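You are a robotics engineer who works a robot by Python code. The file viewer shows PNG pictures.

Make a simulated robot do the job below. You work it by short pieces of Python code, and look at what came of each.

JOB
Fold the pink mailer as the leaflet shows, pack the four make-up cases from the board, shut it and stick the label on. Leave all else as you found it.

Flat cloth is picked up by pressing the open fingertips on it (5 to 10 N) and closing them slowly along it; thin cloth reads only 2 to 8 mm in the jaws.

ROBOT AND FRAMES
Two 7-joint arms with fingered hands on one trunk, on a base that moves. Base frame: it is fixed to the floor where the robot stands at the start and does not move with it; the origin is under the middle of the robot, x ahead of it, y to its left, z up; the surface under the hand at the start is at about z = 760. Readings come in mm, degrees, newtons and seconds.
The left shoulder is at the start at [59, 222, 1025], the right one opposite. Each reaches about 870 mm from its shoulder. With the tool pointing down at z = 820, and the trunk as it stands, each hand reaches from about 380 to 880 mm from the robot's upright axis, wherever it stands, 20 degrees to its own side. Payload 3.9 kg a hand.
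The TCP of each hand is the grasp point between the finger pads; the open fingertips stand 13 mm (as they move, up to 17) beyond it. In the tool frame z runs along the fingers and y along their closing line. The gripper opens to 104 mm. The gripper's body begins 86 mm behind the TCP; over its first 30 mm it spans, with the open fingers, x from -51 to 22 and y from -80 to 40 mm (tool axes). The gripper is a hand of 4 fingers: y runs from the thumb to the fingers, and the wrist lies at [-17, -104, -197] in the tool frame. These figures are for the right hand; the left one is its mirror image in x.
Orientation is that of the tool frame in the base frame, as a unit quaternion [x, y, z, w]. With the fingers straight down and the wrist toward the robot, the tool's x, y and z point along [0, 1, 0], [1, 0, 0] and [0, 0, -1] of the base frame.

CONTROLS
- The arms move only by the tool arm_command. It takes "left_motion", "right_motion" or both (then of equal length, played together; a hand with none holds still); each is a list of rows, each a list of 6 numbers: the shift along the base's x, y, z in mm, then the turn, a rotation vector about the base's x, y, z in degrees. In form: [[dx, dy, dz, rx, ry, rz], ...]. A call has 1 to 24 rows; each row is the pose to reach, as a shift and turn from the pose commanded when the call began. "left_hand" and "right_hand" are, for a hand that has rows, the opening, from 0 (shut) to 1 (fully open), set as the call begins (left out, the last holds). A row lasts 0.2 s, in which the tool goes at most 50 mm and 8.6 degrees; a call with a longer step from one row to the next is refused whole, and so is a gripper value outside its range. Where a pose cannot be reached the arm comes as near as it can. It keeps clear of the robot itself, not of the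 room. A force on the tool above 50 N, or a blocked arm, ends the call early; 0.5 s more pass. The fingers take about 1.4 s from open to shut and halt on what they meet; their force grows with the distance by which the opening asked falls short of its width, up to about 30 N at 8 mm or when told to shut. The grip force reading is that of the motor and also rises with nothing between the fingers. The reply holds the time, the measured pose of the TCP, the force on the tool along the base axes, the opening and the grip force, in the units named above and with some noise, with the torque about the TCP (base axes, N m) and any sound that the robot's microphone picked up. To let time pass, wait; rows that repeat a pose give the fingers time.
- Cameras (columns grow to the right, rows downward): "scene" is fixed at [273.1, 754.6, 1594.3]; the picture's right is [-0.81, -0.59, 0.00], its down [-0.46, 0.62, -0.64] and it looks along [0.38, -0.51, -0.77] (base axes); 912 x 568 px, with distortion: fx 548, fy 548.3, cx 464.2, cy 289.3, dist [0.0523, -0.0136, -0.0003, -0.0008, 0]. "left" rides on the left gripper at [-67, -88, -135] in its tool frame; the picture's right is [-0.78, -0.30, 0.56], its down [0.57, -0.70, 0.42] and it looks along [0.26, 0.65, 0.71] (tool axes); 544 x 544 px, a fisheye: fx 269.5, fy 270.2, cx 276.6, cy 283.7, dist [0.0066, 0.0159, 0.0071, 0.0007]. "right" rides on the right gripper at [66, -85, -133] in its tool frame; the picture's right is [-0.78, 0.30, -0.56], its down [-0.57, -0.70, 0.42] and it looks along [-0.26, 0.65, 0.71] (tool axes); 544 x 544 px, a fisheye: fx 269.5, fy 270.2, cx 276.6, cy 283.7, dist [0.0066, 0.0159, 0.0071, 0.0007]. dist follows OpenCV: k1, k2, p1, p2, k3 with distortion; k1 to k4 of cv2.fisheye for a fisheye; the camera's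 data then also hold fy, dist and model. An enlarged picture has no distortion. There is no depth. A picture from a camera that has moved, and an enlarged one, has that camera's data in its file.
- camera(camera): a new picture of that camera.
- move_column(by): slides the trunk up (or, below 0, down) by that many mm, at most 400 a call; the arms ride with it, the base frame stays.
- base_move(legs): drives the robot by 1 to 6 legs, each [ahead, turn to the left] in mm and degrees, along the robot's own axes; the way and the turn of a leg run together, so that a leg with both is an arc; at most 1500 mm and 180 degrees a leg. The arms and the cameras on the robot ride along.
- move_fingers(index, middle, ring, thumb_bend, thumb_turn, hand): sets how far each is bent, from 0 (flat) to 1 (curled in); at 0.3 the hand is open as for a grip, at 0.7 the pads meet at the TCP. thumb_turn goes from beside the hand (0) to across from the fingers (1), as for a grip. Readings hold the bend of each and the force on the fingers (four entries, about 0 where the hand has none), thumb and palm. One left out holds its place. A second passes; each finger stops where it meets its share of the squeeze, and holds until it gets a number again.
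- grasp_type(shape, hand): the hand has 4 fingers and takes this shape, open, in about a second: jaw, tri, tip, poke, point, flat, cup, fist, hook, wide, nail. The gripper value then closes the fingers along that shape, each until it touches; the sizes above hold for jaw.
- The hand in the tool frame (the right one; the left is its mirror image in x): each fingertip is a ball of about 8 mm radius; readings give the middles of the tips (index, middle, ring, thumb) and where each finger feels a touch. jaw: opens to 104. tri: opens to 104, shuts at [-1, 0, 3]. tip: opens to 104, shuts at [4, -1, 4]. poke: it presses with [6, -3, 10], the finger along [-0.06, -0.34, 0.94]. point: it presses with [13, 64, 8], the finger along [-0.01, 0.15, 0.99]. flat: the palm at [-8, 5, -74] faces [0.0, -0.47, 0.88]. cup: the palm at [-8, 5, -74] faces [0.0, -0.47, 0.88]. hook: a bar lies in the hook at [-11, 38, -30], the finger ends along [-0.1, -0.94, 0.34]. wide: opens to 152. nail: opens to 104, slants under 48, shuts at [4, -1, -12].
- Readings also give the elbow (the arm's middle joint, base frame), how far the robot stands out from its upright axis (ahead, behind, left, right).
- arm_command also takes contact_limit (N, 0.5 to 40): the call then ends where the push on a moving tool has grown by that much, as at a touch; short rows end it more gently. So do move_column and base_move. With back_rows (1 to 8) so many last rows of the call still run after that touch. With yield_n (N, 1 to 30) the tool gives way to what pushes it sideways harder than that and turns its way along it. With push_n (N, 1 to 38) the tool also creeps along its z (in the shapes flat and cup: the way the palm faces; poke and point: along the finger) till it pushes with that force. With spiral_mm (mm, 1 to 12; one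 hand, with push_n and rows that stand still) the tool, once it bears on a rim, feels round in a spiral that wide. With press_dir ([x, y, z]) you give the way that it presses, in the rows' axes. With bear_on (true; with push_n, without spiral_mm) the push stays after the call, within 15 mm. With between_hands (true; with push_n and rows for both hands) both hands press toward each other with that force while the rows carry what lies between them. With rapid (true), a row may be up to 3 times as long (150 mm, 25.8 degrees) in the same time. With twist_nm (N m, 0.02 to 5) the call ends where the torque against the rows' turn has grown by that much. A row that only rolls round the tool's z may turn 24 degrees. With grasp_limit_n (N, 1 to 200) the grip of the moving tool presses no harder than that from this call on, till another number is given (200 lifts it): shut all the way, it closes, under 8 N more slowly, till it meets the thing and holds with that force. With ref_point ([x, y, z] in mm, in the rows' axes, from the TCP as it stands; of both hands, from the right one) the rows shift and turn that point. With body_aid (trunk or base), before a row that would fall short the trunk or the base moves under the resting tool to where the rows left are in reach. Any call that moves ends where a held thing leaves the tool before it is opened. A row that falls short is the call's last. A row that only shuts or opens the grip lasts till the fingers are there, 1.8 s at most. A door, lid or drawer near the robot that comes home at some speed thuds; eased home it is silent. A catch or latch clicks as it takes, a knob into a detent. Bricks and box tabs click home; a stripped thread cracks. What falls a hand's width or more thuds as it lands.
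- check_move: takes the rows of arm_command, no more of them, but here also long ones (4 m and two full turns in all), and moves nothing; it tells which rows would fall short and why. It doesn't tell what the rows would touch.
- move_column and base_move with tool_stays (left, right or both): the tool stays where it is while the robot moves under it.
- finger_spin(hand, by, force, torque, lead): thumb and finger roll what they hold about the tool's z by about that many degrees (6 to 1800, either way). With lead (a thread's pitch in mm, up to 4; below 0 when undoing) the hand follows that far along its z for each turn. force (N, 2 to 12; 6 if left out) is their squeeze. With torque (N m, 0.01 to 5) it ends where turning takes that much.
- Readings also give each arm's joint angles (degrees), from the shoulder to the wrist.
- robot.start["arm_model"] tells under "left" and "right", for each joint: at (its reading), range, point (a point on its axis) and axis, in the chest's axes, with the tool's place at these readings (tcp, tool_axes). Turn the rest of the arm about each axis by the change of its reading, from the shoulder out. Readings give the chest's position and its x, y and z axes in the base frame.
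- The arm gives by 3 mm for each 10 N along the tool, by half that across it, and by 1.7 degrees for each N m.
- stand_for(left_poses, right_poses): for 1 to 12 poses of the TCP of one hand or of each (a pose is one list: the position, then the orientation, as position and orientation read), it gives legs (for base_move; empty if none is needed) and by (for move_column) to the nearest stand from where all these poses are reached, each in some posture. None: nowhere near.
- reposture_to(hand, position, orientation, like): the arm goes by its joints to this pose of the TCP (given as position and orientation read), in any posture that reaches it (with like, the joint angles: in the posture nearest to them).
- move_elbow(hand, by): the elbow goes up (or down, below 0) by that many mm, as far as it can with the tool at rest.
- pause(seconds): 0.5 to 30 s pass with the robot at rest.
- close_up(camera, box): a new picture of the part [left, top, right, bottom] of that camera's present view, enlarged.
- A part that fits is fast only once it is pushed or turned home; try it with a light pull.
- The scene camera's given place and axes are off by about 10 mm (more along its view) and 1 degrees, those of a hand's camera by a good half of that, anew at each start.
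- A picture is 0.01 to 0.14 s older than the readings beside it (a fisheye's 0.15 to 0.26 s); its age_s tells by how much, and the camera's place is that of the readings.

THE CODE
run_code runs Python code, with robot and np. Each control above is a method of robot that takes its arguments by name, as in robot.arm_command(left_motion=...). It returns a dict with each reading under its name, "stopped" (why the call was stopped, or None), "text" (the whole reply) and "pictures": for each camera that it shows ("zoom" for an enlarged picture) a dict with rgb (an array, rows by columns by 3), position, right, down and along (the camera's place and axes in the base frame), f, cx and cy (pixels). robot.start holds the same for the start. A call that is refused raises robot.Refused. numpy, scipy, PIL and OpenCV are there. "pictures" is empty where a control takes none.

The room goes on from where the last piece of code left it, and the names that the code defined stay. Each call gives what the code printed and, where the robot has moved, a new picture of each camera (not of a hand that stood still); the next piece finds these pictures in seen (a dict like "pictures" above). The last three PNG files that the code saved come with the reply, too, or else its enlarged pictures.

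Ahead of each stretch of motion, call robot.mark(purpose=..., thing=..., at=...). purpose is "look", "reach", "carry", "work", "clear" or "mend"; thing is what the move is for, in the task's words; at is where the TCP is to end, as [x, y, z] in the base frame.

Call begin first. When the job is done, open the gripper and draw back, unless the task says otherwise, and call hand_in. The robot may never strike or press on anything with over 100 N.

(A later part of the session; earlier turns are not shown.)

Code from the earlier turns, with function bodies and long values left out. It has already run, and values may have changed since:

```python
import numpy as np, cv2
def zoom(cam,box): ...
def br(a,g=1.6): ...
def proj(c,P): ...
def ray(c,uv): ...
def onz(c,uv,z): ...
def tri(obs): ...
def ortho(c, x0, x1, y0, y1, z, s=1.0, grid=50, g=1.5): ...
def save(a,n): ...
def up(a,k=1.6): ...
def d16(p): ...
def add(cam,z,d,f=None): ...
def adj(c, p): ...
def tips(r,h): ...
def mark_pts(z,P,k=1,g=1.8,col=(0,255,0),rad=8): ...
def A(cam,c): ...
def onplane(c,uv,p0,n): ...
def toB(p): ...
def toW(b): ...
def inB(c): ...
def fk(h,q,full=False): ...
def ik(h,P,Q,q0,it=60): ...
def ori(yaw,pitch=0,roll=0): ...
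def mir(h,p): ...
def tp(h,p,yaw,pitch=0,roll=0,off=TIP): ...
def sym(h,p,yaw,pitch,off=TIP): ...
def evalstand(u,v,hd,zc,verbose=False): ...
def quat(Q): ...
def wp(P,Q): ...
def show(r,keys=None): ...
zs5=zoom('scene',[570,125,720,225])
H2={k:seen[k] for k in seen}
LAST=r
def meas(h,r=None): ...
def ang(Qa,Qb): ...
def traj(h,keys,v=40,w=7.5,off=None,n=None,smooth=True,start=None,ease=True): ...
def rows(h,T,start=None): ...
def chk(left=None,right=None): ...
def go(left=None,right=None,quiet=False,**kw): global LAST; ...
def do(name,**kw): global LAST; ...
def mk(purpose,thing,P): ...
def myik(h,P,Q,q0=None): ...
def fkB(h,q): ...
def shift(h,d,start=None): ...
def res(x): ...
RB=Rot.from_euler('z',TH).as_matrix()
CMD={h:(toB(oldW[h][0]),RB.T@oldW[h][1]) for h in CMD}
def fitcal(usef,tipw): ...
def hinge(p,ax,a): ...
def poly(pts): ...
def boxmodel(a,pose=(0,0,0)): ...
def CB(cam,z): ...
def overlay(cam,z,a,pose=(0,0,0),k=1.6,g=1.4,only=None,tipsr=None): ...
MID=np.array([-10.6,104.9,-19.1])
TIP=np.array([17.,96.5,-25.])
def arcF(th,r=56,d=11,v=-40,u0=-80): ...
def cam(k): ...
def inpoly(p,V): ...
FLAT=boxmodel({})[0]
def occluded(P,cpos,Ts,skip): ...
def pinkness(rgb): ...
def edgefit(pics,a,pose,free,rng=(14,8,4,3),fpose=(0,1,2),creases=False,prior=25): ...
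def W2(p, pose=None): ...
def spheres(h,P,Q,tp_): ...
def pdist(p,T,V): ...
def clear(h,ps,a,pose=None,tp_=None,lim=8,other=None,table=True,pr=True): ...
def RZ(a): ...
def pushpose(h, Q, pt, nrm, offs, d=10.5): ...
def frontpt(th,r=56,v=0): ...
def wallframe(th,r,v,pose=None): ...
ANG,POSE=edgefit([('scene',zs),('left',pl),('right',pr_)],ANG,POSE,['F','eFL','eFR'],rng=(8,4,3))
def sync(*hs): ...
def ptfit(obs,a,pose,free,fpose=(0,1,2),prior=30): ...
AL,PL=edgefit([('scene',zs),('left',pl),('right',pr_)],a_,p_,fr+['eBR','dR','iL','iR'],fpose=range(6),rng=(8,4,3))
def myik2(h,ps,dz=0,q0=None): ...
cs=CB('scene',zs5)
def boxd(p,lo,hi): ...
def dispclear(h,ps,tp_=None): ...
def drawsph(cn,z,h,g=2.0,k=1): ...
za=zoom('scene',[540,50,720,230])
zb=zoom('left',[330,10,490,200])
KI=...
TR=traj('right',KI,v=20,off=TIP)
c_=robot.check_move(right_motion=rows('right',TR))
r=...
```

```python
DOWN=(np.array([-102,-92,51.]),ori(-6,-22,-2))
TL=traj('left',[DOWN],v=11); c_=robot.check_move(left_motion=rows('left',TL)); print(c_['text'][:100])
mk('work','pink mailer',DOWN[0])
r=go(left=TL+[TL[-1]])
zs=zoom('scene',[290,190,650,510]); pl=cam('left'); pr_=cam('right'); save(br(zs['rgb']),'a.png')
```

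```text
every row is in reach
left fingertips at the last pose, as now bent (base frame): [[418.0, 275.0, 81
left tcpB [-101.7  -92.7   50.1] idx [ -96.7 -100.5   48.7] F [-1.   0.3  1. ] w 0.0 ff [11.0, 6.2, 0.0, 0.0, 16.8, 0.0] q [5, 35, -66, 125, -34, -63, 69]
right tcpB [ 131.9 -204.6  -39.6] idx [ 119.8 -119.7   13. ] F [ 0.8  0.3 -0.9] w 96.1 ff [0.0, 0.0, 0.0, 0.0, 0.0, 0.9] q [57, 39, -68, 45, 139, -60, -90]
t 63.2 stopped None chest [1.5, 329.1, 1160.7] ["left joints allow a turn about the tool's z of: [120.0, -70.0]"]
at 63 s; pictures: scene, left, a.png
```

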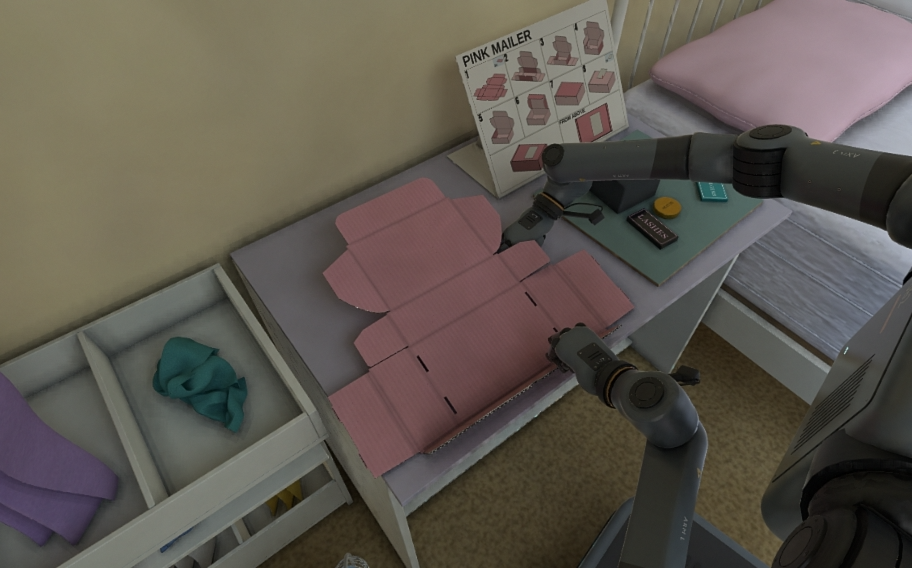

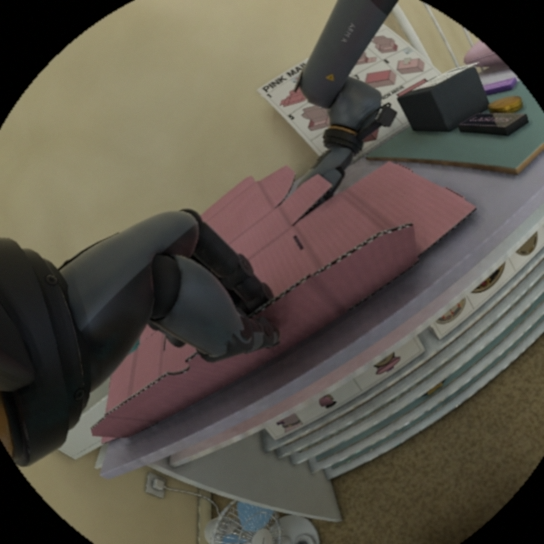

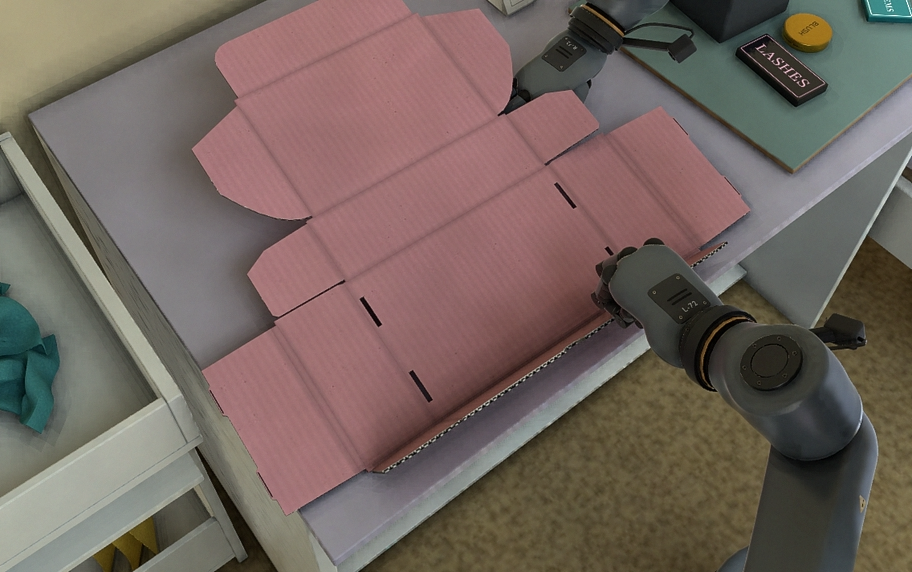

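```python
fr=['F','B','lid','T','oL','oR','eBR']
a_,p_=ptfit([('scene',zs,{('iR',2):(660,107),('iR',1):(749,211),('iL',2):(203,372),('iL',1):(287,514),('dR',5):(481,9),('dL',5):(193,148),('dL',4):(216,189),('lid',2):(235,98),('eBL',3):(247,274),('eBR',3):(574,92),('base',2):(344,281),('base',3):(546,164)}),
 ('left',pl,{('iR',1):(476,208),('iR',2):(393,162),('eFR',3):(413,225)})],AL,[0,-20,-4,20,-12,-2],fr,fpose=range(6))
AL,PL=edgefit([('scene',zs),('left',pl),('right',pr_)],a_,p_,fr+['dR'],fpose=range(6),rng=(8,4,3))
M,_=boxmodel(AL,PL)
for k in('base','B','F','eBR','iR'): print(k,M[k].round(0).tolist())
clear('right',meas('right'),AL,PL)
FLATL=[mir('left',x) for x in([17.4,96.0,-24.4],[-10.6,104.9,-19.1],[-38.9,97.7,-24.1],[41,56,-47])]
pf=[PL[0]+3,PL[1],PL[2]]
for pit,yaw,rol,u in[(20,-6,0,-30),(22,0,0,-28),(22,-6,-5,-28),(26,-6,0,-28)]:
    ps=tp('left',W2([u,-55,8],pf),yaw,pit,rol,MID); print(pit,yaw,rol,u,myik2('left',ps),[round((ps[0]+ps[1]@x)[2]) for x in FLATL])
    for B in(125,135): clear('left',ps,dict(F=73,B=B),pf,tp_=FLATL,lim=10,table=False)
```

```text
pt [  6.3 -31.4  -4.8  14.6 -12.4   0. ] {'F': 74.2, 'B': 7.5, 'lid': -9.6, 'T': -0.4, 'oL': -2.5, 'oR': 1.2, 'eBR': 6.8} res 4.5
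fit n 853 med 0.63 pose [  4.1 -29.5  -4.6  18.4 -12.3  -0.9] {'F': (np.float64(76.4), 0.3), 'B': (np.float64(1.6), 0.3), 'lid': (np.float64(-1.7), 0.4), 'T': (np.float64(1.5), 0.5), 'oL': (np.float64(2.1), 0.1), 'oR': (np.float64(-0.3), 0.2), 'eBR': (np.float64(9.0), 0.4), 'dR': (np.float64(1.3), 0.6)}
base [[-84.0, -146.0, 3.0], [-63.0, 99.0, -1.0], [92.0, 87.0, 34.0], [72.0, -158.0, 37.0]]
B [[72.0, -155.0, 37.0], [143.0, -161.0, 55.0], [163.0, 78.0, 51.0], [92.0, 84.0, 34.0]]
F [[-83.0, -143.0, 3.0], [-115.0, -139.0, 68.0], [-95.0, 100.0, 65.0], [-63.0, 96.0, -1.0]]
eBR [[75.0, -156.0, 38.0], [66.0, -225.0, 50.0], [70.0, -229.0, 52.0], [116.0, -233.0, 63.0], [131.0, -209.0, 62.0], [140.0, -161.0, 54.0]]
iR [[-88.0, -226.0, 5.0], [-90.0, -297.0, 6.0], [53.0, -309.0, 38.0], [62.0, -238.0, 38.0]]
   imcp-eBR:-8 palm-eBR:-5 ipp-eBR:-4 ipip-B:-2 rtip-table:1 mtip-table:2 rmcp-dR:2 mmcp-eBR:3 imp-B:4
20 -6 0 -30 [44, 42, -76, 127, 35, -85, 76] e0 m17 [16, 8, 15, 51]
   mtip-base:-0 th6-F:0 rtip-base:7 itip-base:8
   wrist-T:-20 ring-T:-6 mtip-base:-0 th6-F:0 rtip-base:7 itip-base:8
22 0 0 -28 [50, 41, -79, 125, 40, -86, 84] e0 m19 [16, 8, 15, 52]
   mtip-base:-0 wrist-T:3 th4-F:6 rtip-base:7 itip-base:8
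   wrist-T:-24 ring-T:-14 mtip-base:-0 th4-F:6 rtip-base:7 itip-base:8
22 -6 -5 -28 [44, 44, -73, 127, 40, -81, 76] e0 m17 [18, 8, 13, 56]
   mtip-base:-0 wrist-T:3 rtip-base:5 th6-F:7 itip-base:10
   wrist-T:-25 ring-T:-14 mtip-base:-0 rtip-base:5 th6-F:7 itip-base:10
26 -6 0 -28 [57, 44, -81, 125, 50, -81, 79] e0 m19 [17, 8, 16, 55]
   wrist-T:-14 mtip-base:-0 rtip-base:7 itip-base:8
   ring-T:-28 wrist-T:-23 mtip-base:-0 ring-lid:2 palm-T:6 palm-lid:6 rtip-base:7 itip-base:8
at 63 s; pictures: none, as the robot has not moved
```

```python
P,Q=CMD['left']
mk('clear','front wall of the pink mailer',P-Q@[0,0,45])
r=go(left=[(P,Q)],left_hand=0.3,quiet=True)
UPL=(P+[-12,0,46],ori(-6,-12,0))
r=go(left=traj('left',[UPL],v=16),quiet=True)
mk('reach','base of the pink mailer',[-110,-80,30])
r=do('move_fingers',index=0.12,middle=0.0,ring=0.12,thumb_bend=0.0,thumb_turn=0.0,hand='left'); print(r['left_fingertips'],r['left_bend'])
zs=zoom('scene',[290,170,650,510]); pl=cam('left'); pr_=cam('right')
AL,PL=edgefit([('scene',zs),('left',pl),('right',pr_)],AL,PL,fr+['dR'],fpose=range(6),rng=(14,8,4,3))
save(overlay('scene',zs,AL,PL,k=1,tipsr=LAST),'a.png')
```

```text
[[-12.0, 56.7, 4.1], [11.4, 54.6, 5.1], [30.1, -3.5, -39.6], [-29.7, -72.1, -5.0]] [0.34, 0.33, 0.86, 0.18, 0.78]
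fit n 662 med 0.53 pose [  2.1 -28.1  -5.4  29.3  -0.6  -8.1] {'F': (np.float64(70.9), 0.2), 'B': (np.float64(1.6), 0.3), 'lid': (np.float64(-2.6), 0.5), 'T': (np.float64(12.6), 3.5), 'oL': (np.float64(3.4), 0.2), 'oR': (np.float64(0.8), 0.2), 'eBR': (np.float64(4.9), 0.5), 'dR': (np.float64(-1.7), 0.9)}
at 67 s; pictures: scene, left, a.png
```

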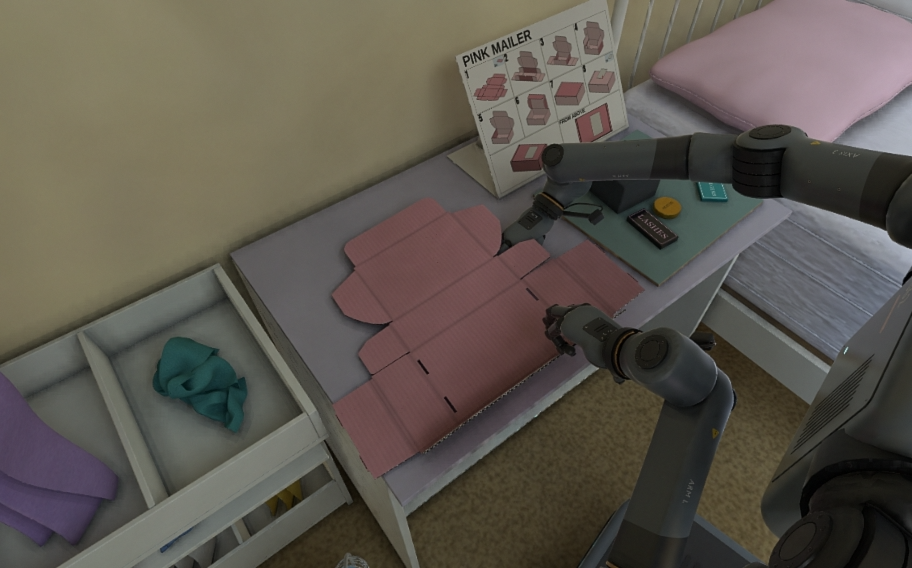

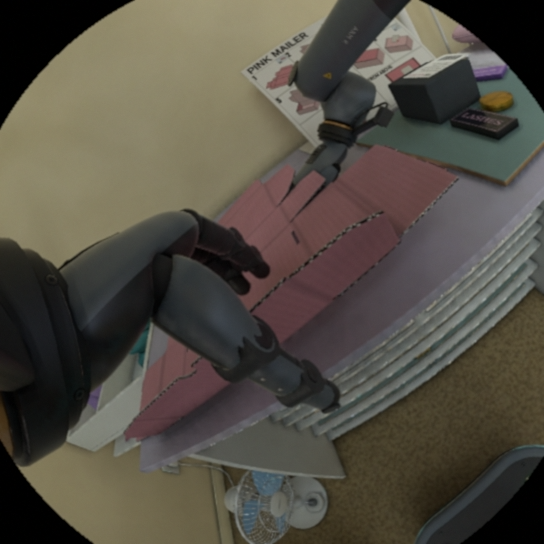

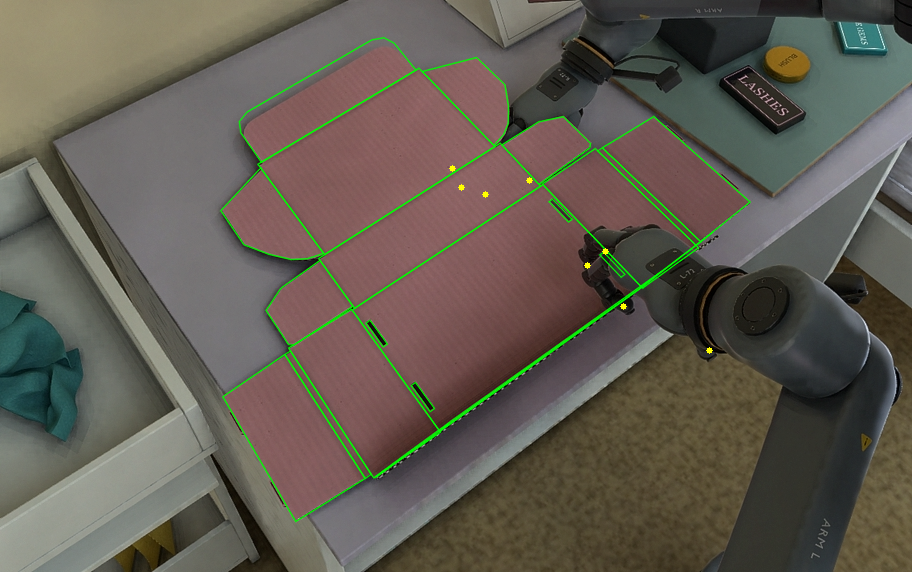

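```python
r=robot.camera(camera='left'); print({k:r[k] for k in r if k in('time_s','left_fingertips','left_bend','left_shape')}); print(r['text'][:300])
```

```text
{}
taken
at 67 s; pictures: none, as the robot has not moved
```

```python
M,Ts=boxmodel(AL,PL); hp=(Ts['base']@np.array([-28,-55,0,1.]))[:3]; print(hp, M['F'].round(0))
HOV=tp('left',hp+[0,0,82],-6,20,0,MID)
TL=traj('left',[shift('left',[-3,0,32]),HOV],v=20,w=5,ease=False); print(len(TL),HOV[0]); c_=robot.check_move(left_motion=rows('left',TL)); print(c_['text'][:200])
r=go(left=TL); print(r['left_fingertips'],r['left_bend'])
```

```text
[-30.98731402 -79.67704769  36.67391547] [[ -88. -139.   45.]
 [-112. -127.  113.]
 [ -89.  110.   79.]
 [ -66.   98.   11.]]
9 [-136.62587286  -79.23237551  136.60369944]
every row is in reach
left fingertips at the last pose, as now bent (base frame): [[428.0, 276.0, 877.0], [435.0, 298.0, 875.0], [404.0, 330.0, 936.0], [312.0, 299.0, 929.0]]
left tcpB [-135.9  -79.5  135.3] idx [ -56.5 -102.6  117. ] F [-0.1  0.1  0.1] w 156.5 ff [0.1, 0.0, 0.1, 0.1, 0.0, 0.0] q [30, 24, -50, 133, 30, -115, 59]
right tcpB [ 131.6 -204.3  -39.8] idx [ 119.6 -119.5   12.8] F [-0.7  1.2 -0.3] w 96.1 ff [0.0, 0.0, 0.0, 0.0, 0.0, 0.5] q [57, 39, -68, 46, 139, -60, -89]
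t 69.6 stopped None chest [1.4, 328.9, 1160.2] ["left joints allow a turn about the tool's z of: [240.0, -120.0]"]
[[-14.6, 82.7, -11.1], [11.3, 100.5, -15.0], [32.3, 39.0, -12.1], [-93.0, -63.5, -53.0]] [0.11, 0.04, 0.49, 0.03, 0.27]
at 70 s; pictures: scene, left
```

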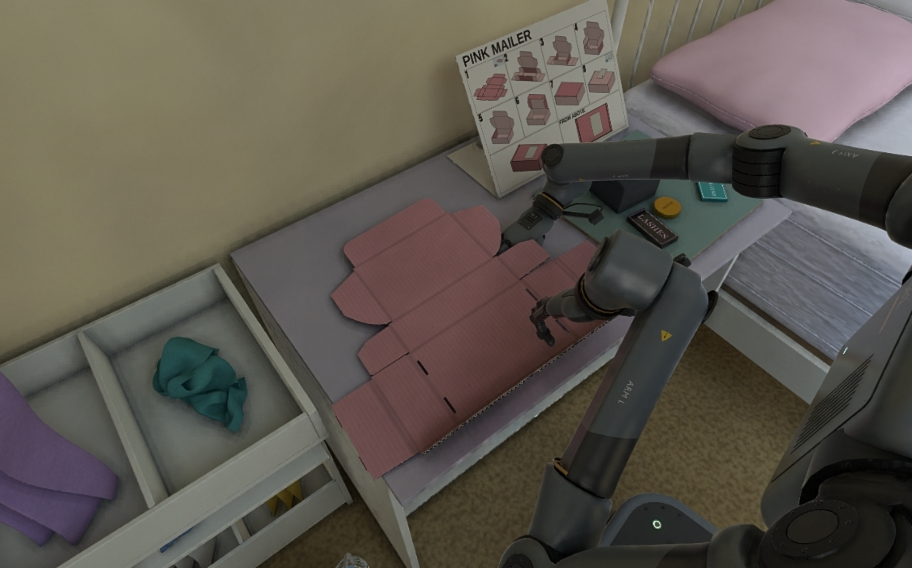

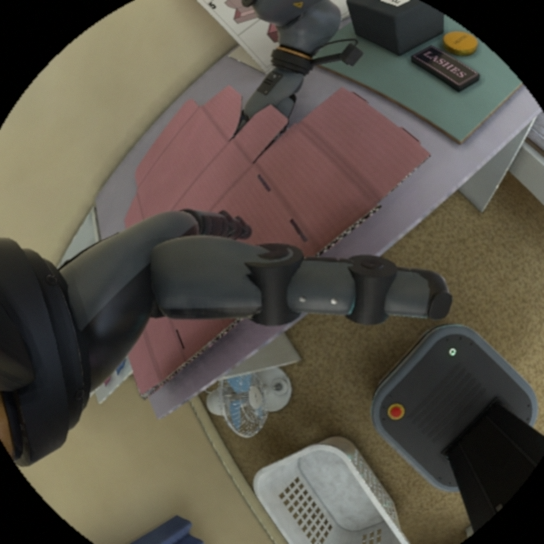

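```python
r=do('pause',seconds=1.5); print(r['left_fingertips'],r['left_bend']); print(toB(tips(r,'left')).round(0))
```

```text
[[-14.8, 81.9, -10.7], [11.2, 106.4, -18.5], [34.7, 55.1, -6.8], [-107.7, -45.9, -87.6]] [0.11, 0.0, 0.35, 0.03, 0.0]
[[ -57. -103.  117.]
 [ -29.  -80.  116.]
 [ -78.  -51.  123.]
 [-160. -185.  234.]]
at 71 s; pictures: scene, left
```

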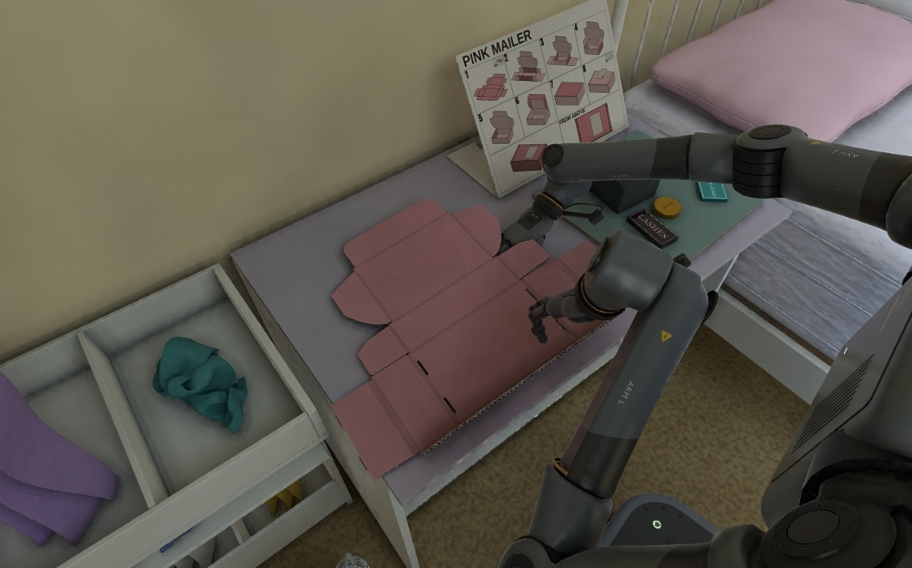

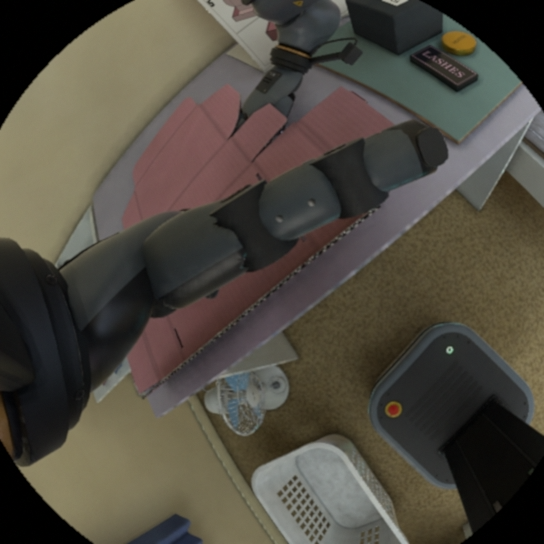

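```python
HB=tp('left',[-22,-82,11],-6,19,0,MID)
TL=traj('left',[tp('left',[-23,-80,52],-6,19,0,MID)],v=13,off=MID,ease=False); TL+=traj('left',[HB],v=5,off=MID,start=TL[-1],ease=False)
mk('work','hold the base of the pink mailer down',HB[0])
r=go(left=TL); print(r['left_fingertips'],r['left_bend']); print(toB(tips(r,'left')).round(0))
zs=zoom('scene',[290,150,650,510]); pl=cam('left'); pr_=cam('right'); save(br(zs['rgb']),'a.png')
```

```text
left tcpB [-127.8  -81.5   29.7] idx [ -48.5 -104.5   14.9] F [-3.4  0.2  6.8] w 160.7 ff [0.3, 6.7, 0.3, 0.0, 0.0, 0.1] q [25, 31, -61, 125, 21, -95, 60]
right tcpB [ 131.4 -204.4  -40. ] idx [ 121.4 -119.9   11.1] F [ 1.7 -0.6 -2.5] w 96.1 ff [2.0, 0.0, 0.0, 0.0, 0.0, 1.1] q [57, 39, -68, 45, 139, -60, -89]
t 74.6 stopped None chest [1.1, 329.4, 1160.3] ["left joints allow a turn about the tool's z of: [240.0, -30.0]"]
[[-14.8, 81.9, -10.7], [10.6, 107.0, -22.1], [37.4, 84.2, -12.5], [-107.8, -45.4, -87.6]] [0.11, 0.0, 0.12, 0.03, 0.0]
[[ -49. -104.   15.]
 [ -19.  -82.   18.]
 [ -41.  -53.   16.]
 [-155. -187.  127.]]
at 75 s; pictures: scene, left, a.png
```

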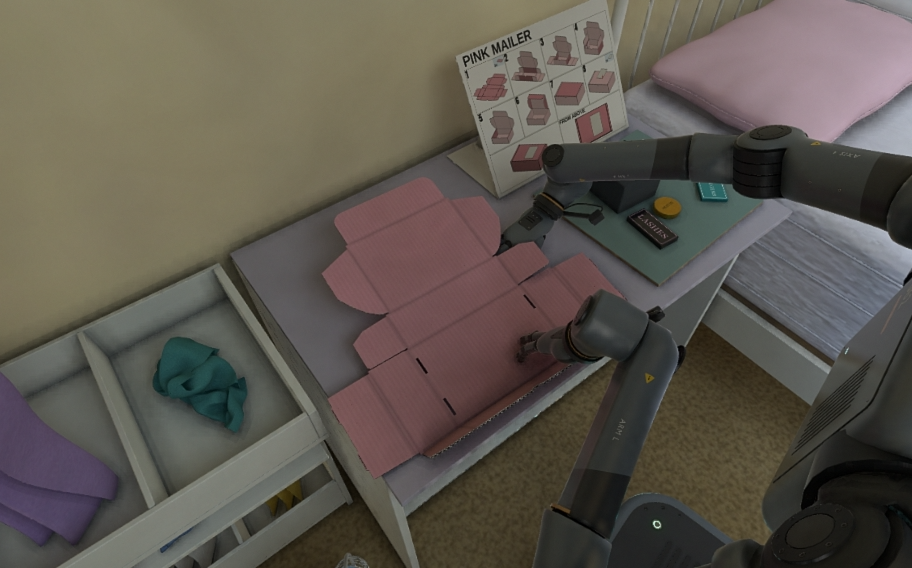

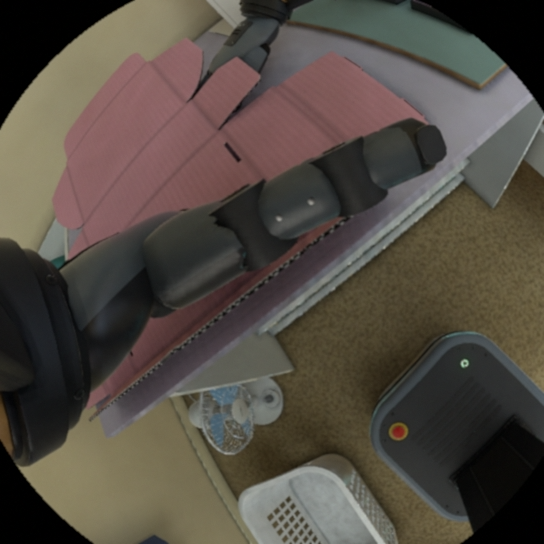

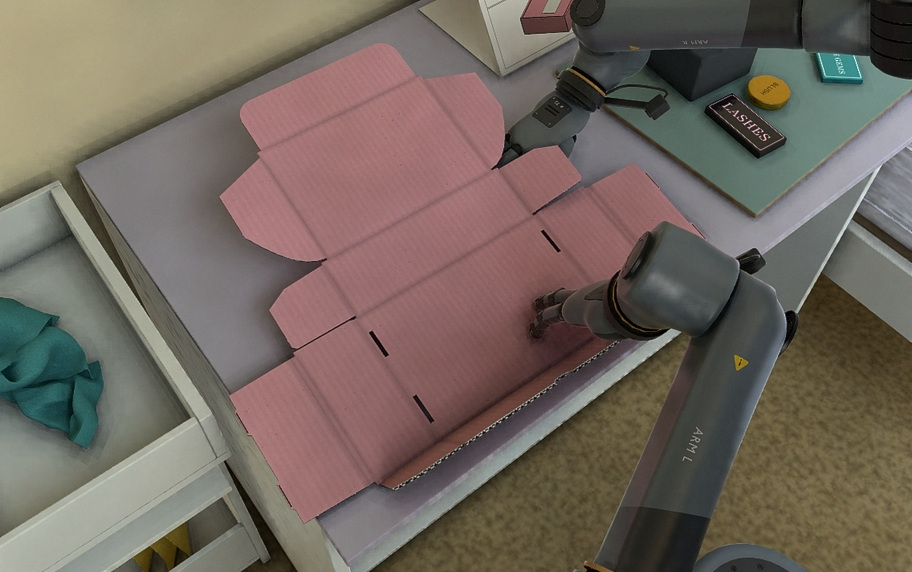

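```python
r=go(left=[CMD['left']]*5,push_n=22,press_dir=[0,0,-1],bear_on=True); print(r['left_fingertips']); print(toB(tips(r,'left')).round(0))
zs=zoom('scene',[290,130,650,510]); pl=cam('left'); pr_=cam('right')
AL,PL=edgefit([('scene',zs),('left',pl),('right',pr_)],dict(F=72,B=28,eBR=20),[4,-29,-5,3,-2,0],fr+['dR'],fpose=range(6),rng=(25,14,8,4,3))
save(overlay('scene',zs,AL,PL,k=1,tipsr=LAST),'a.png')
```

```text
left tcpB [-126.2  -82.3   23.9] idx [ -42.5 -105.3   14.2] F [-7.3  2.4 17.8] w 161.4 ff [0.7, 17.0, 0.3, 0.0, 0.0, 0.1] q [24, 31, -62, 124, 18, -93, 60]
right tcpB [ 129.6 -205.8  -38.8] idx [ 119.3 -122.7   10.1] F [ 2.4 -0.8 -5.5] w 96.1 ff [5.5, 0.1, 0.0, 0.0, 0.1, 0.6] q [57, 39, -68, 45, 138, -60, -89]
t 76.1 stopped None chest [-0.4, 328.8, 1159.4] ["left joints allow a turn about the tool's z of: [240.0, -30.0]"]
[[-14.9, 85.0, -13.4], [11.6, 107.1, -20.9], [37.6, 86.2, -13.3], [-107.8, -45.4, -87.6]]
[[ -43. -105.   14.]
 [ -17.  -81.   16.]
 [ -36.  -53.   14.]
 [-157. -188.  120.]]
fit n 815 med 0.53 pose [  5.4 -27.1  -4.2  13.6  -8.8   0.4] {'F': (np.float64(69.2), 0.2), 'B': (np.float64(12.8), 0.3), 'lid': (np.float64(-3.2), 0.4), 'T': (np.float64(0.2), 0.4), 'oL': (np.float64(2.4), 0.1), 'oR': (np.float64(1.8), 0.2), 'eBR': (np.float64(14.9), 0.4), 'dR': (np.float64(0.5), 0.6)}
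at 76 s; pictures: scene, left, a.png
```

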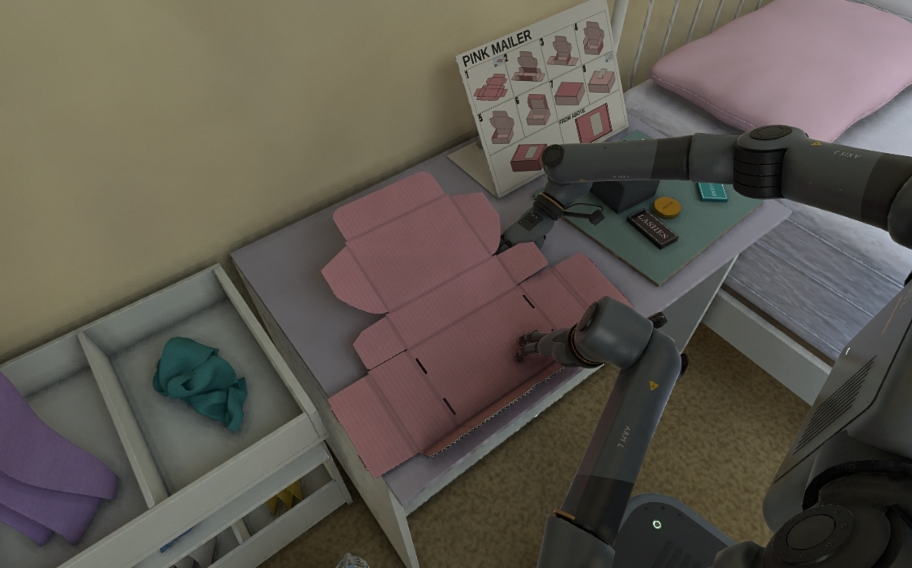

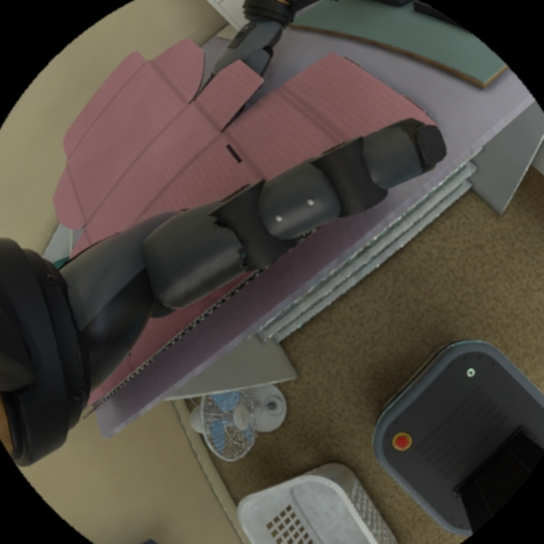

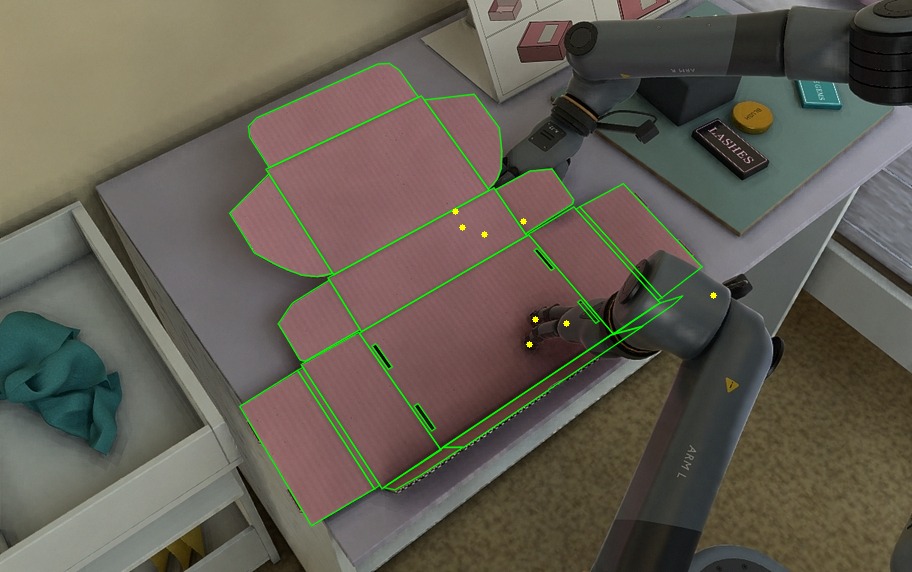

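```python
r=go(left=[CMD['left']]*8,push_n=28,press_dir=[0,0,-1],bear_on=True); print(r['left_fingertips']); print(toB(tips(r,'left')).round(0))
def refit(free,fpose=(0,1,2),rng=(14,8,4,3),box=[290,130,650,510],a=None,pose=None,cams_=('scene','left','right'),out=('scene',)):
    global zs,pl,pr_,ANG,POSE
    zs=zoom('scene',box); pl=cam('left'); pr_=cam('right'); D=dict(scene=zs,left=pl,right=pr_)
    b=dict(ANG); b.update(a or {})
    ANG,POSE=edgefit([(c,D[c]) for c in cams_],b,pose or POSE,free,fpose=fpose,rng=rng)
    for c,n in zip(out,'abc'): save(overlay(c,D[c],ANG,POSE,k=1 if c=='scene' else 1.5,tipsr=LAST),n+'.png')
z=toB(tips(r,'left'))[1,2]
refit(fr+['dR'],fpose=range(6),a=dict(AL,B=32 if z<10 else 18),pose=[PL[0],PL[1],PL[2],0,0,0] if z<10 else PL,rng=(22,14,8,4,3))
```

```text
left tcpB [-127.5  -83.    18.3] idx [ -40.9 -105.1   11.6] F [-12.5   1.5  25.8] w 162.4 ff [2.5, 5.1, 19.8, 0.0, 0.0, 0.0] q [24, 31, -63, 124, 15, -92, 61]
right tcpB [ 130.2 -207.4  -38.4] idx [ 119.1 -121.1   14.8] F [ 4.4 -1.8 -7.2] w 0.0 ff [3.6, 0.0, 0.0, 0.0, 4.3, 0.5] q [57, 38, -68, 44, 138, -61, -89]
t 78.5 stopped None chest [-1.5, 329.3, 1160.8] ["left joints allow a turn about the tool's z of: [240.0, -90.0]"]
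[[-14.2, 87.1, -15.3], [11.1, 109.3, -23.3], [38.3, 86.7, -15.0], [-107.8, -45.4, -87.6]]
[[ -41. -105.   12.]
 [ -15.  -82.   14.]
 [ -37.  -53.   12.]
 [-160. -189.  113.]]
fit n 824 med 0.63 pose [  8.4 -27.6  -4.2  13.6  -9.4   0.1] {'F': (np.float64(70.5), 0.2), 'B': (np.float64(12.0), 0.4), 'lid': (np.float64(-2.4), 0.4), 'T': (np.float64(-0.7), 0.4), 'oL': (np.float64(2.8), 0.1), 'oR': (np.float64(1.7), 0.2), 'eBR': (np.float64(15.0), 0.6), 'dR': (np.float64(1.8), 0.6)}
at 79 s; pictures: scene, right, left, a.png
```

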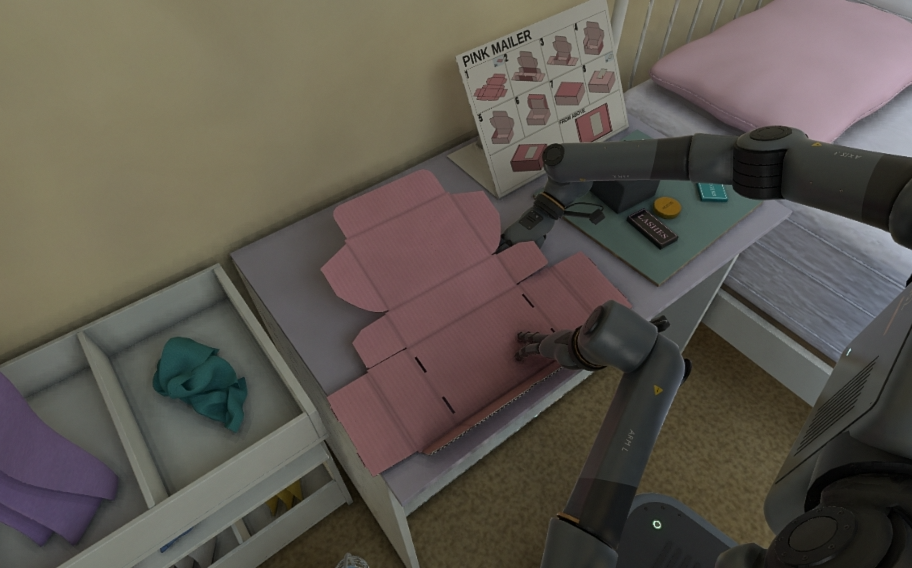

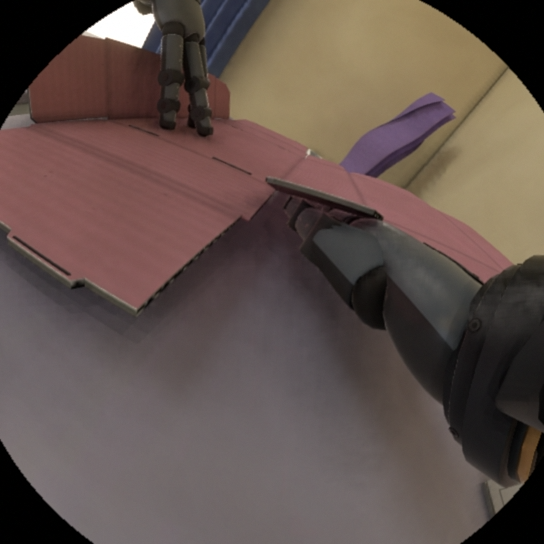

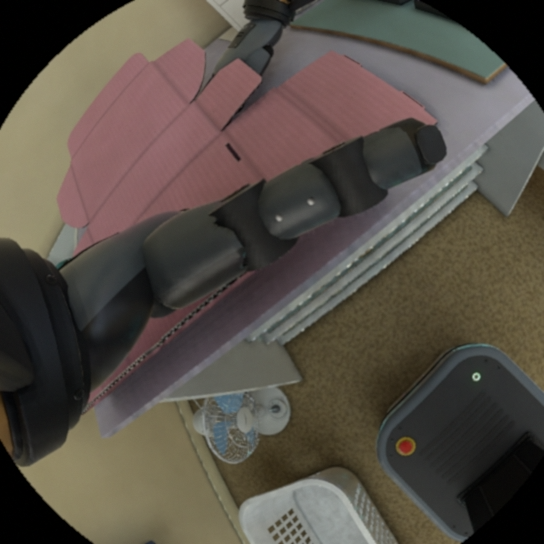

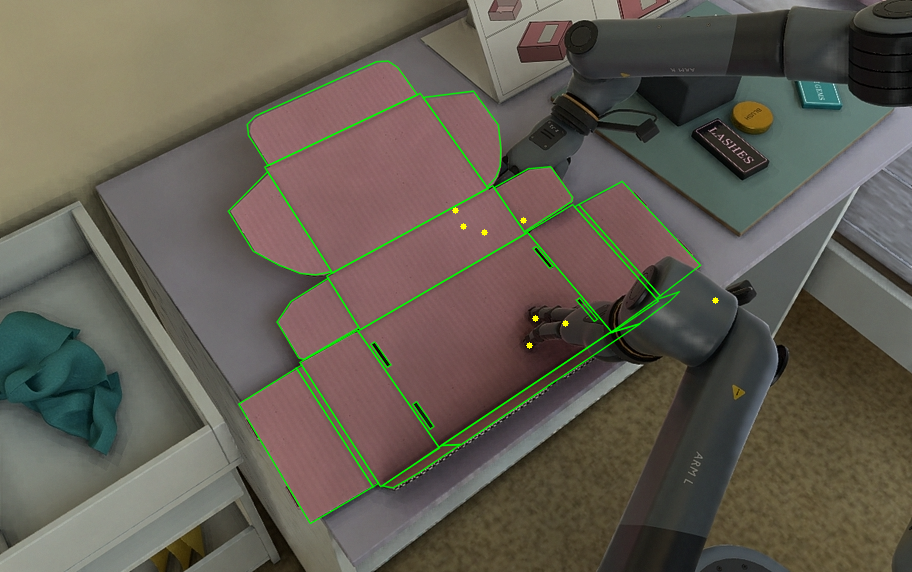

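```python
print(LAST['right_fingertips'],LAST['right_bend'])
FLATR=[[17.4,96.0,-24.4],[-10.6,104.9,-19.1],[-38.9,97.7,-24.1],[41,56,-47]]
PF=[8,-27.6,-4.2]
def place(h,Q,a,pose,panel,local,off,tp_,panels=None,gap=0):
    # put tool point `off` over the flat-pattern point `local` of the panel (outer side), then slide along the normal until the hand just touches
    M,Ts=boxmodel(a,pose); T=Ts[panel]; n=-T[:3,2]; X=(T@np.array([local[0],local[1],-2,1.]))[:3]
    S0_=spheres(h,np.zeros(3),Q,tp_); base=X-Q@mir(h,off)
    for d in np.arange(70,-10,-0.5):
        P=base+n*d
        m=min((pdist(P+p,Ts[k],FLAT[k])-r_,nm) for nm,p,r_ in S0_ if nm not in('wrist','cam','ring','palm') for k in(panels or[panel]))
        if m[0]<=gap: break
    return (P,Q),m[1]
KB=[]
for th,r_,v,o in[(38,66,-93,(82,-15,2)),(55,58,-80,(84,-13,3)),(72,48,-68,(86,-10,4)),(90,44,-66,(90,-6,6)),(108,46,-68,(92,2,8)),(124,52,-72,(90,10,8)),(138,55,-72,(86,16,6)),(150,56,-72,(84,20,4))]:
    ps,who=place('right',ori(*o),dict(F=72,B=th),PF,'B',(80+r_,v),TIP,FLATR,['B','lid']); KB.append(ps)
    print(th,who,(ps[0]+ps[1]@TIP).round(0),(ps[0]+ps[1]@FLATR[3]).round(0),myik2('right',ps),end=''); clear('right',ps,dict(F=72,B=th),PF,tp_=FLATR,lim=3)
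for B in(115,125,135): clear('left',meas('left'),dict(F=72,B=B),PF,lim=10,table=False)
```

```text
[[17.1, 97.3, -25.3], [-11.6, 106.3, -18.8], [-39.6, 96.9, -23.0], [40.3, 56.7, -45.9]] [0.0, 0.0, 0.0, 0.7, 0.01]
38 imp [ 149. -131.   20.] [ 119. -173.   32.] [40, 31, -26, 55, 94, -66, -74] e0 m49   th7-eBR:-10 ipip-dR:-8 imp-dR:-2 imp-B:-0 mmcp-dR:1 imp-eBR:2 imp-lid:2 ipip-eBR:2 mpp-dR:3
55 th10 [ 145. -118.   26.] [ 118. -160.   40.] [43, 31, -30, 54, 94, -67, -72] e0 m48   th10-eBR:-1 th10-B:-0
72 th10 [ 132. -105.   34.] [ 106. -147.   50.] [44, 34, -35, 59, 95, -67, -67] e0 m48   th10-B:-0 th10-eBR:3
90 th10 [ 111. -101.   43.] [  89. -144.   64.] [47, 37, -41, 63, 97, -70, -64] e0 m45   th10-B:-0
108 th10 [  85. -101.   49.] [  65. -142.   75.] [51, 43, -51, 73, 98, -70, -54] e0 m45   th10-lid:-0 th10-B:0 th10-dR:0
124 itip [  62. -104.   48.] [  41. -139.   80.] [55, 51, -61, 86, 97, -67, -40] e0 m48   itip-B:-0
138 itip [  49. -103.   44.] [  25. -133.   79.] [59, 55, -69, 95, 92, -63, -28] e0 m49   itip-B:-0
150 itip [  39. -102.   37.] [  14. -130.   73.] [62, 56, -74, 99, 88, -62, -20] e0 m45   itip-B:-0
   itip-base:3 rtip-base:3 mtip-base:6
   itip-base:3 rtip-base:3 mtip-base:6
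   wrist-T:-9 itip-base:3 rtip-base:3 mtip-base:6 ring-T:8
at 79 s; pictures: none, as the robot has not moved
```

```python
KB=[]
for th,r_,v,o in[(38,66,-90,(82,-15,2)),(55,57,-70,(84,-13,3)),(72,46,-58,(86,-10,4)),(90,41,-56,(90,-6,6)),(108,43,-58,(92,2,8)),(124,52,-64,(90,10,8)),(138,55,-66,(86,16,6)),(150,56,-66,(84,20,4))]:
    ps,who=place('right',ori(*o),dict(F=72,B=th),PF,'B',(80+r_,v),TIP,FLATR,['B','lid']); KB.append(ps)
TR=traj('right',KB[:1],v=6,off=TIP); c_=robot.check_move(right_motion=rows('right',TR)); print(c_['text'][:100])
mk('work','back wall of the pink mailer',KB[0][0])
r=go(right=TR+[TR[-1]]*2); print(toB(tips(r,'left')).round(0))
z=toB(tips(r,'left'))[1,2]
refit(fr+['dR'],fpose=range(6),a=dict(B=38 if z<11 else 18,lid=0),pose=PF+[0,0,0] if z<11 else POSE,rng=(22,14,8,4,3),box=[290,100,650,510])
```

```text
every row is in reach
right fingertips at the last pose, as now bent (base frame): [[648.0, 187.0, 7
left tcpB [-122.9  -83.2   18.1] idx [ -39.3 -106.8   10.9] F [-5.3  1.5 27.8] w 161.5 ff [6.6, 4.8, 15.6, 0.0, 0.0, 0.1] q [24, 31, -63, 124, 15, -91, 61]
right tcpB [ 151.3 -217.5  -30.9] idx [ 147.3 -131.    16.6] F [ 0.5 -1.5 -6. ] w 96.2 ff [6.0, 0.0, 0.1, 0.0, 0.1, 0.0] q [56, 44, -69, 53, 137, -51, -84]
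t 81.2 stopped None chest [-1.3, 329.3, 1160.8] ["right joints allow a turn about the tool's z of: [60.0, -10.0]"]
[[ -39. -107.   11.]
 [ -13.  -82.   13.]
 [ -32.  -53.   12.]
 [-157. -188.  113.]]
fit n 817 med 0.37 pose [  9.5 -27.4  -3.9  10.4  -7.1   0.2] {'F': (np.float64(70.3), 0.2), 'B': (np.float64(16.7), 0.4), 'lid': (np.float64(-1.3), 0.4), 'T': (np.float64(-0.7), 0.3), 'oL': (np.float64(2.5), 0.1), 'oR': (np.float64(1.8), 0.2), 'eBR': (np.float64(17.7), 0.4), 'dR': (np.float64(1.0), 0.5)}
at 81 s; pictures: scene, right, a.png
```

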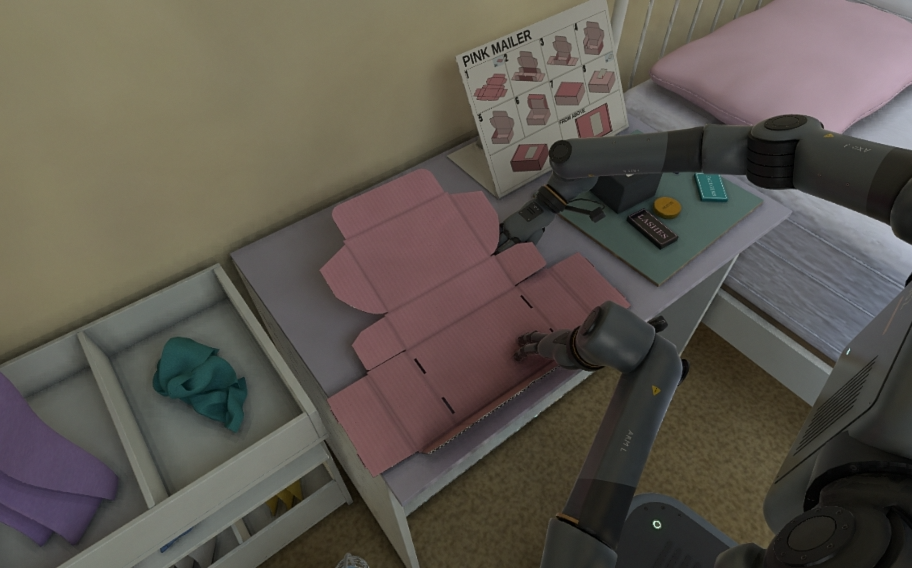

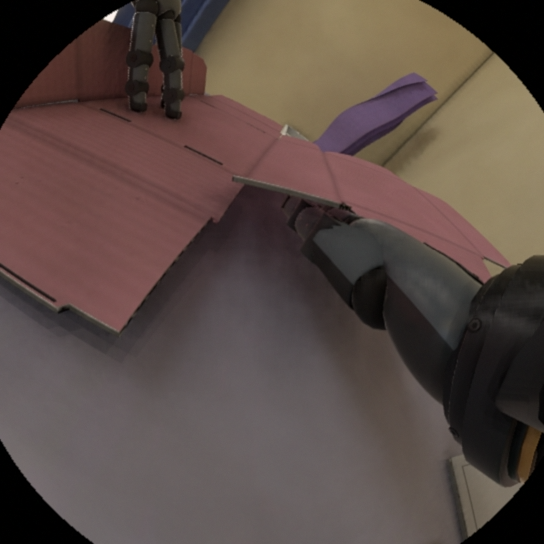

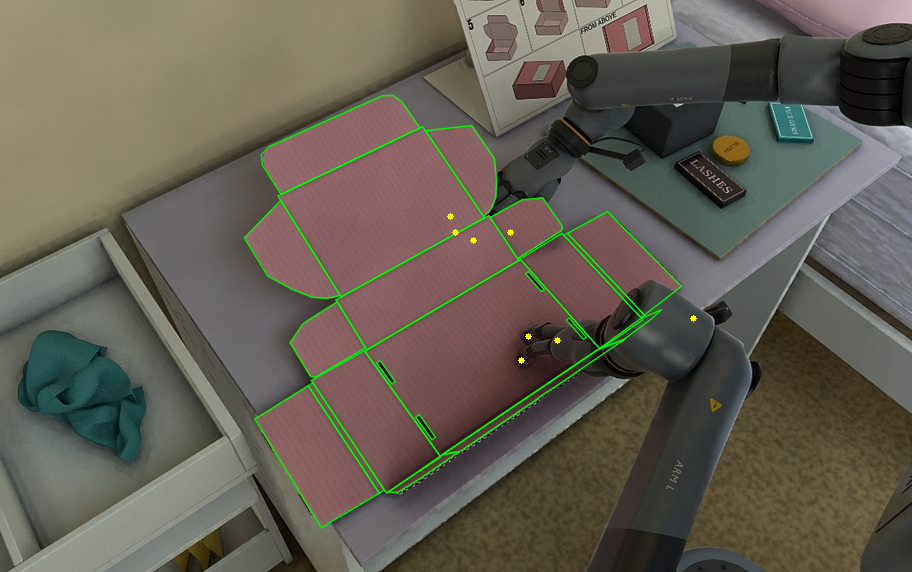

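```python
sync('left')
mk('mend','hold the base of the pink mailer down',[-80,-85,60])
r=go(left=traj('left',[tp('left',[2,-83,76],-6,13,0,MID)],v=14,off=MID),quiet=True); sync('left'); show(r)
r=do('move_fingers',index=0.06,ring=0.06,hand='left'); print(r['left_fingertips']); print(toB(tips(r,'left')).round(0))
refit(fr+['dR'],fpose=range(6),a=dict(B=2,lid=-2,eBR=5),pose=[8,-27,-5,26,-1,-7],rng=(22,14,8,4,3),box=[290,100,650,510])
```

```text
OFF left 13.6 5.6
left tcpB [-107.7  -80.2   67.8] idx [ -29.9 -104.5   52.7] F [ 0.  -0.2 -0.6] w 160.5 ff [0.1, 0.0, 0.0, 0.0, 0.1, 0.0] q [29, 29, -56, 125, 27, -100, 57]
right tcpB [ 152.9 -216.6  -29.7] idx [ 148.5 -129.9   19.8] F [-0.1 -0.2 -0.7] w 0.0 ff [0.0, 0.6, 0.0, 0.0, 0.1, 0.1] q [56, 44, -69, 53, 138, -51, -84]
t 82.9 stopped None chest [2.2, 327.6, 1160.0] ["left joints allow a turn about the tool's z of: [240.0, -100.0]"]
[[-16.0, 87.4, -15.0], [11.2, 104.8, -18.4], [38.6, 89.6, -17.0], [-106.6, -46.4, -87.7]]
[[ -23. -106.   54.]
 [  -2.  -81.   51.]
 [ -14.  -53.   55.]
 [-136. -184.  166.]]
fit n 797 med 0.68 pose [  4.9 -25.3  -3.9  20.9  -6.2  -4. ] {'F': (np.float64(72.0), 0.3), 'B': (np.float64(4.1), 0.4), 'lid': (np.float64(-1.0), 0.4), 'T': (np.float64(-1.9), 0.4), 'oL': (np.float64(2.8), 0.1), 'oR': (np.float64(0.5), 0.2), 'eBR': (np.float64(6.1), 0.4), 'dR': (np.float64(1.7), 0.6)}
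at 85 s; pictures: scene, right, left, a.png
```

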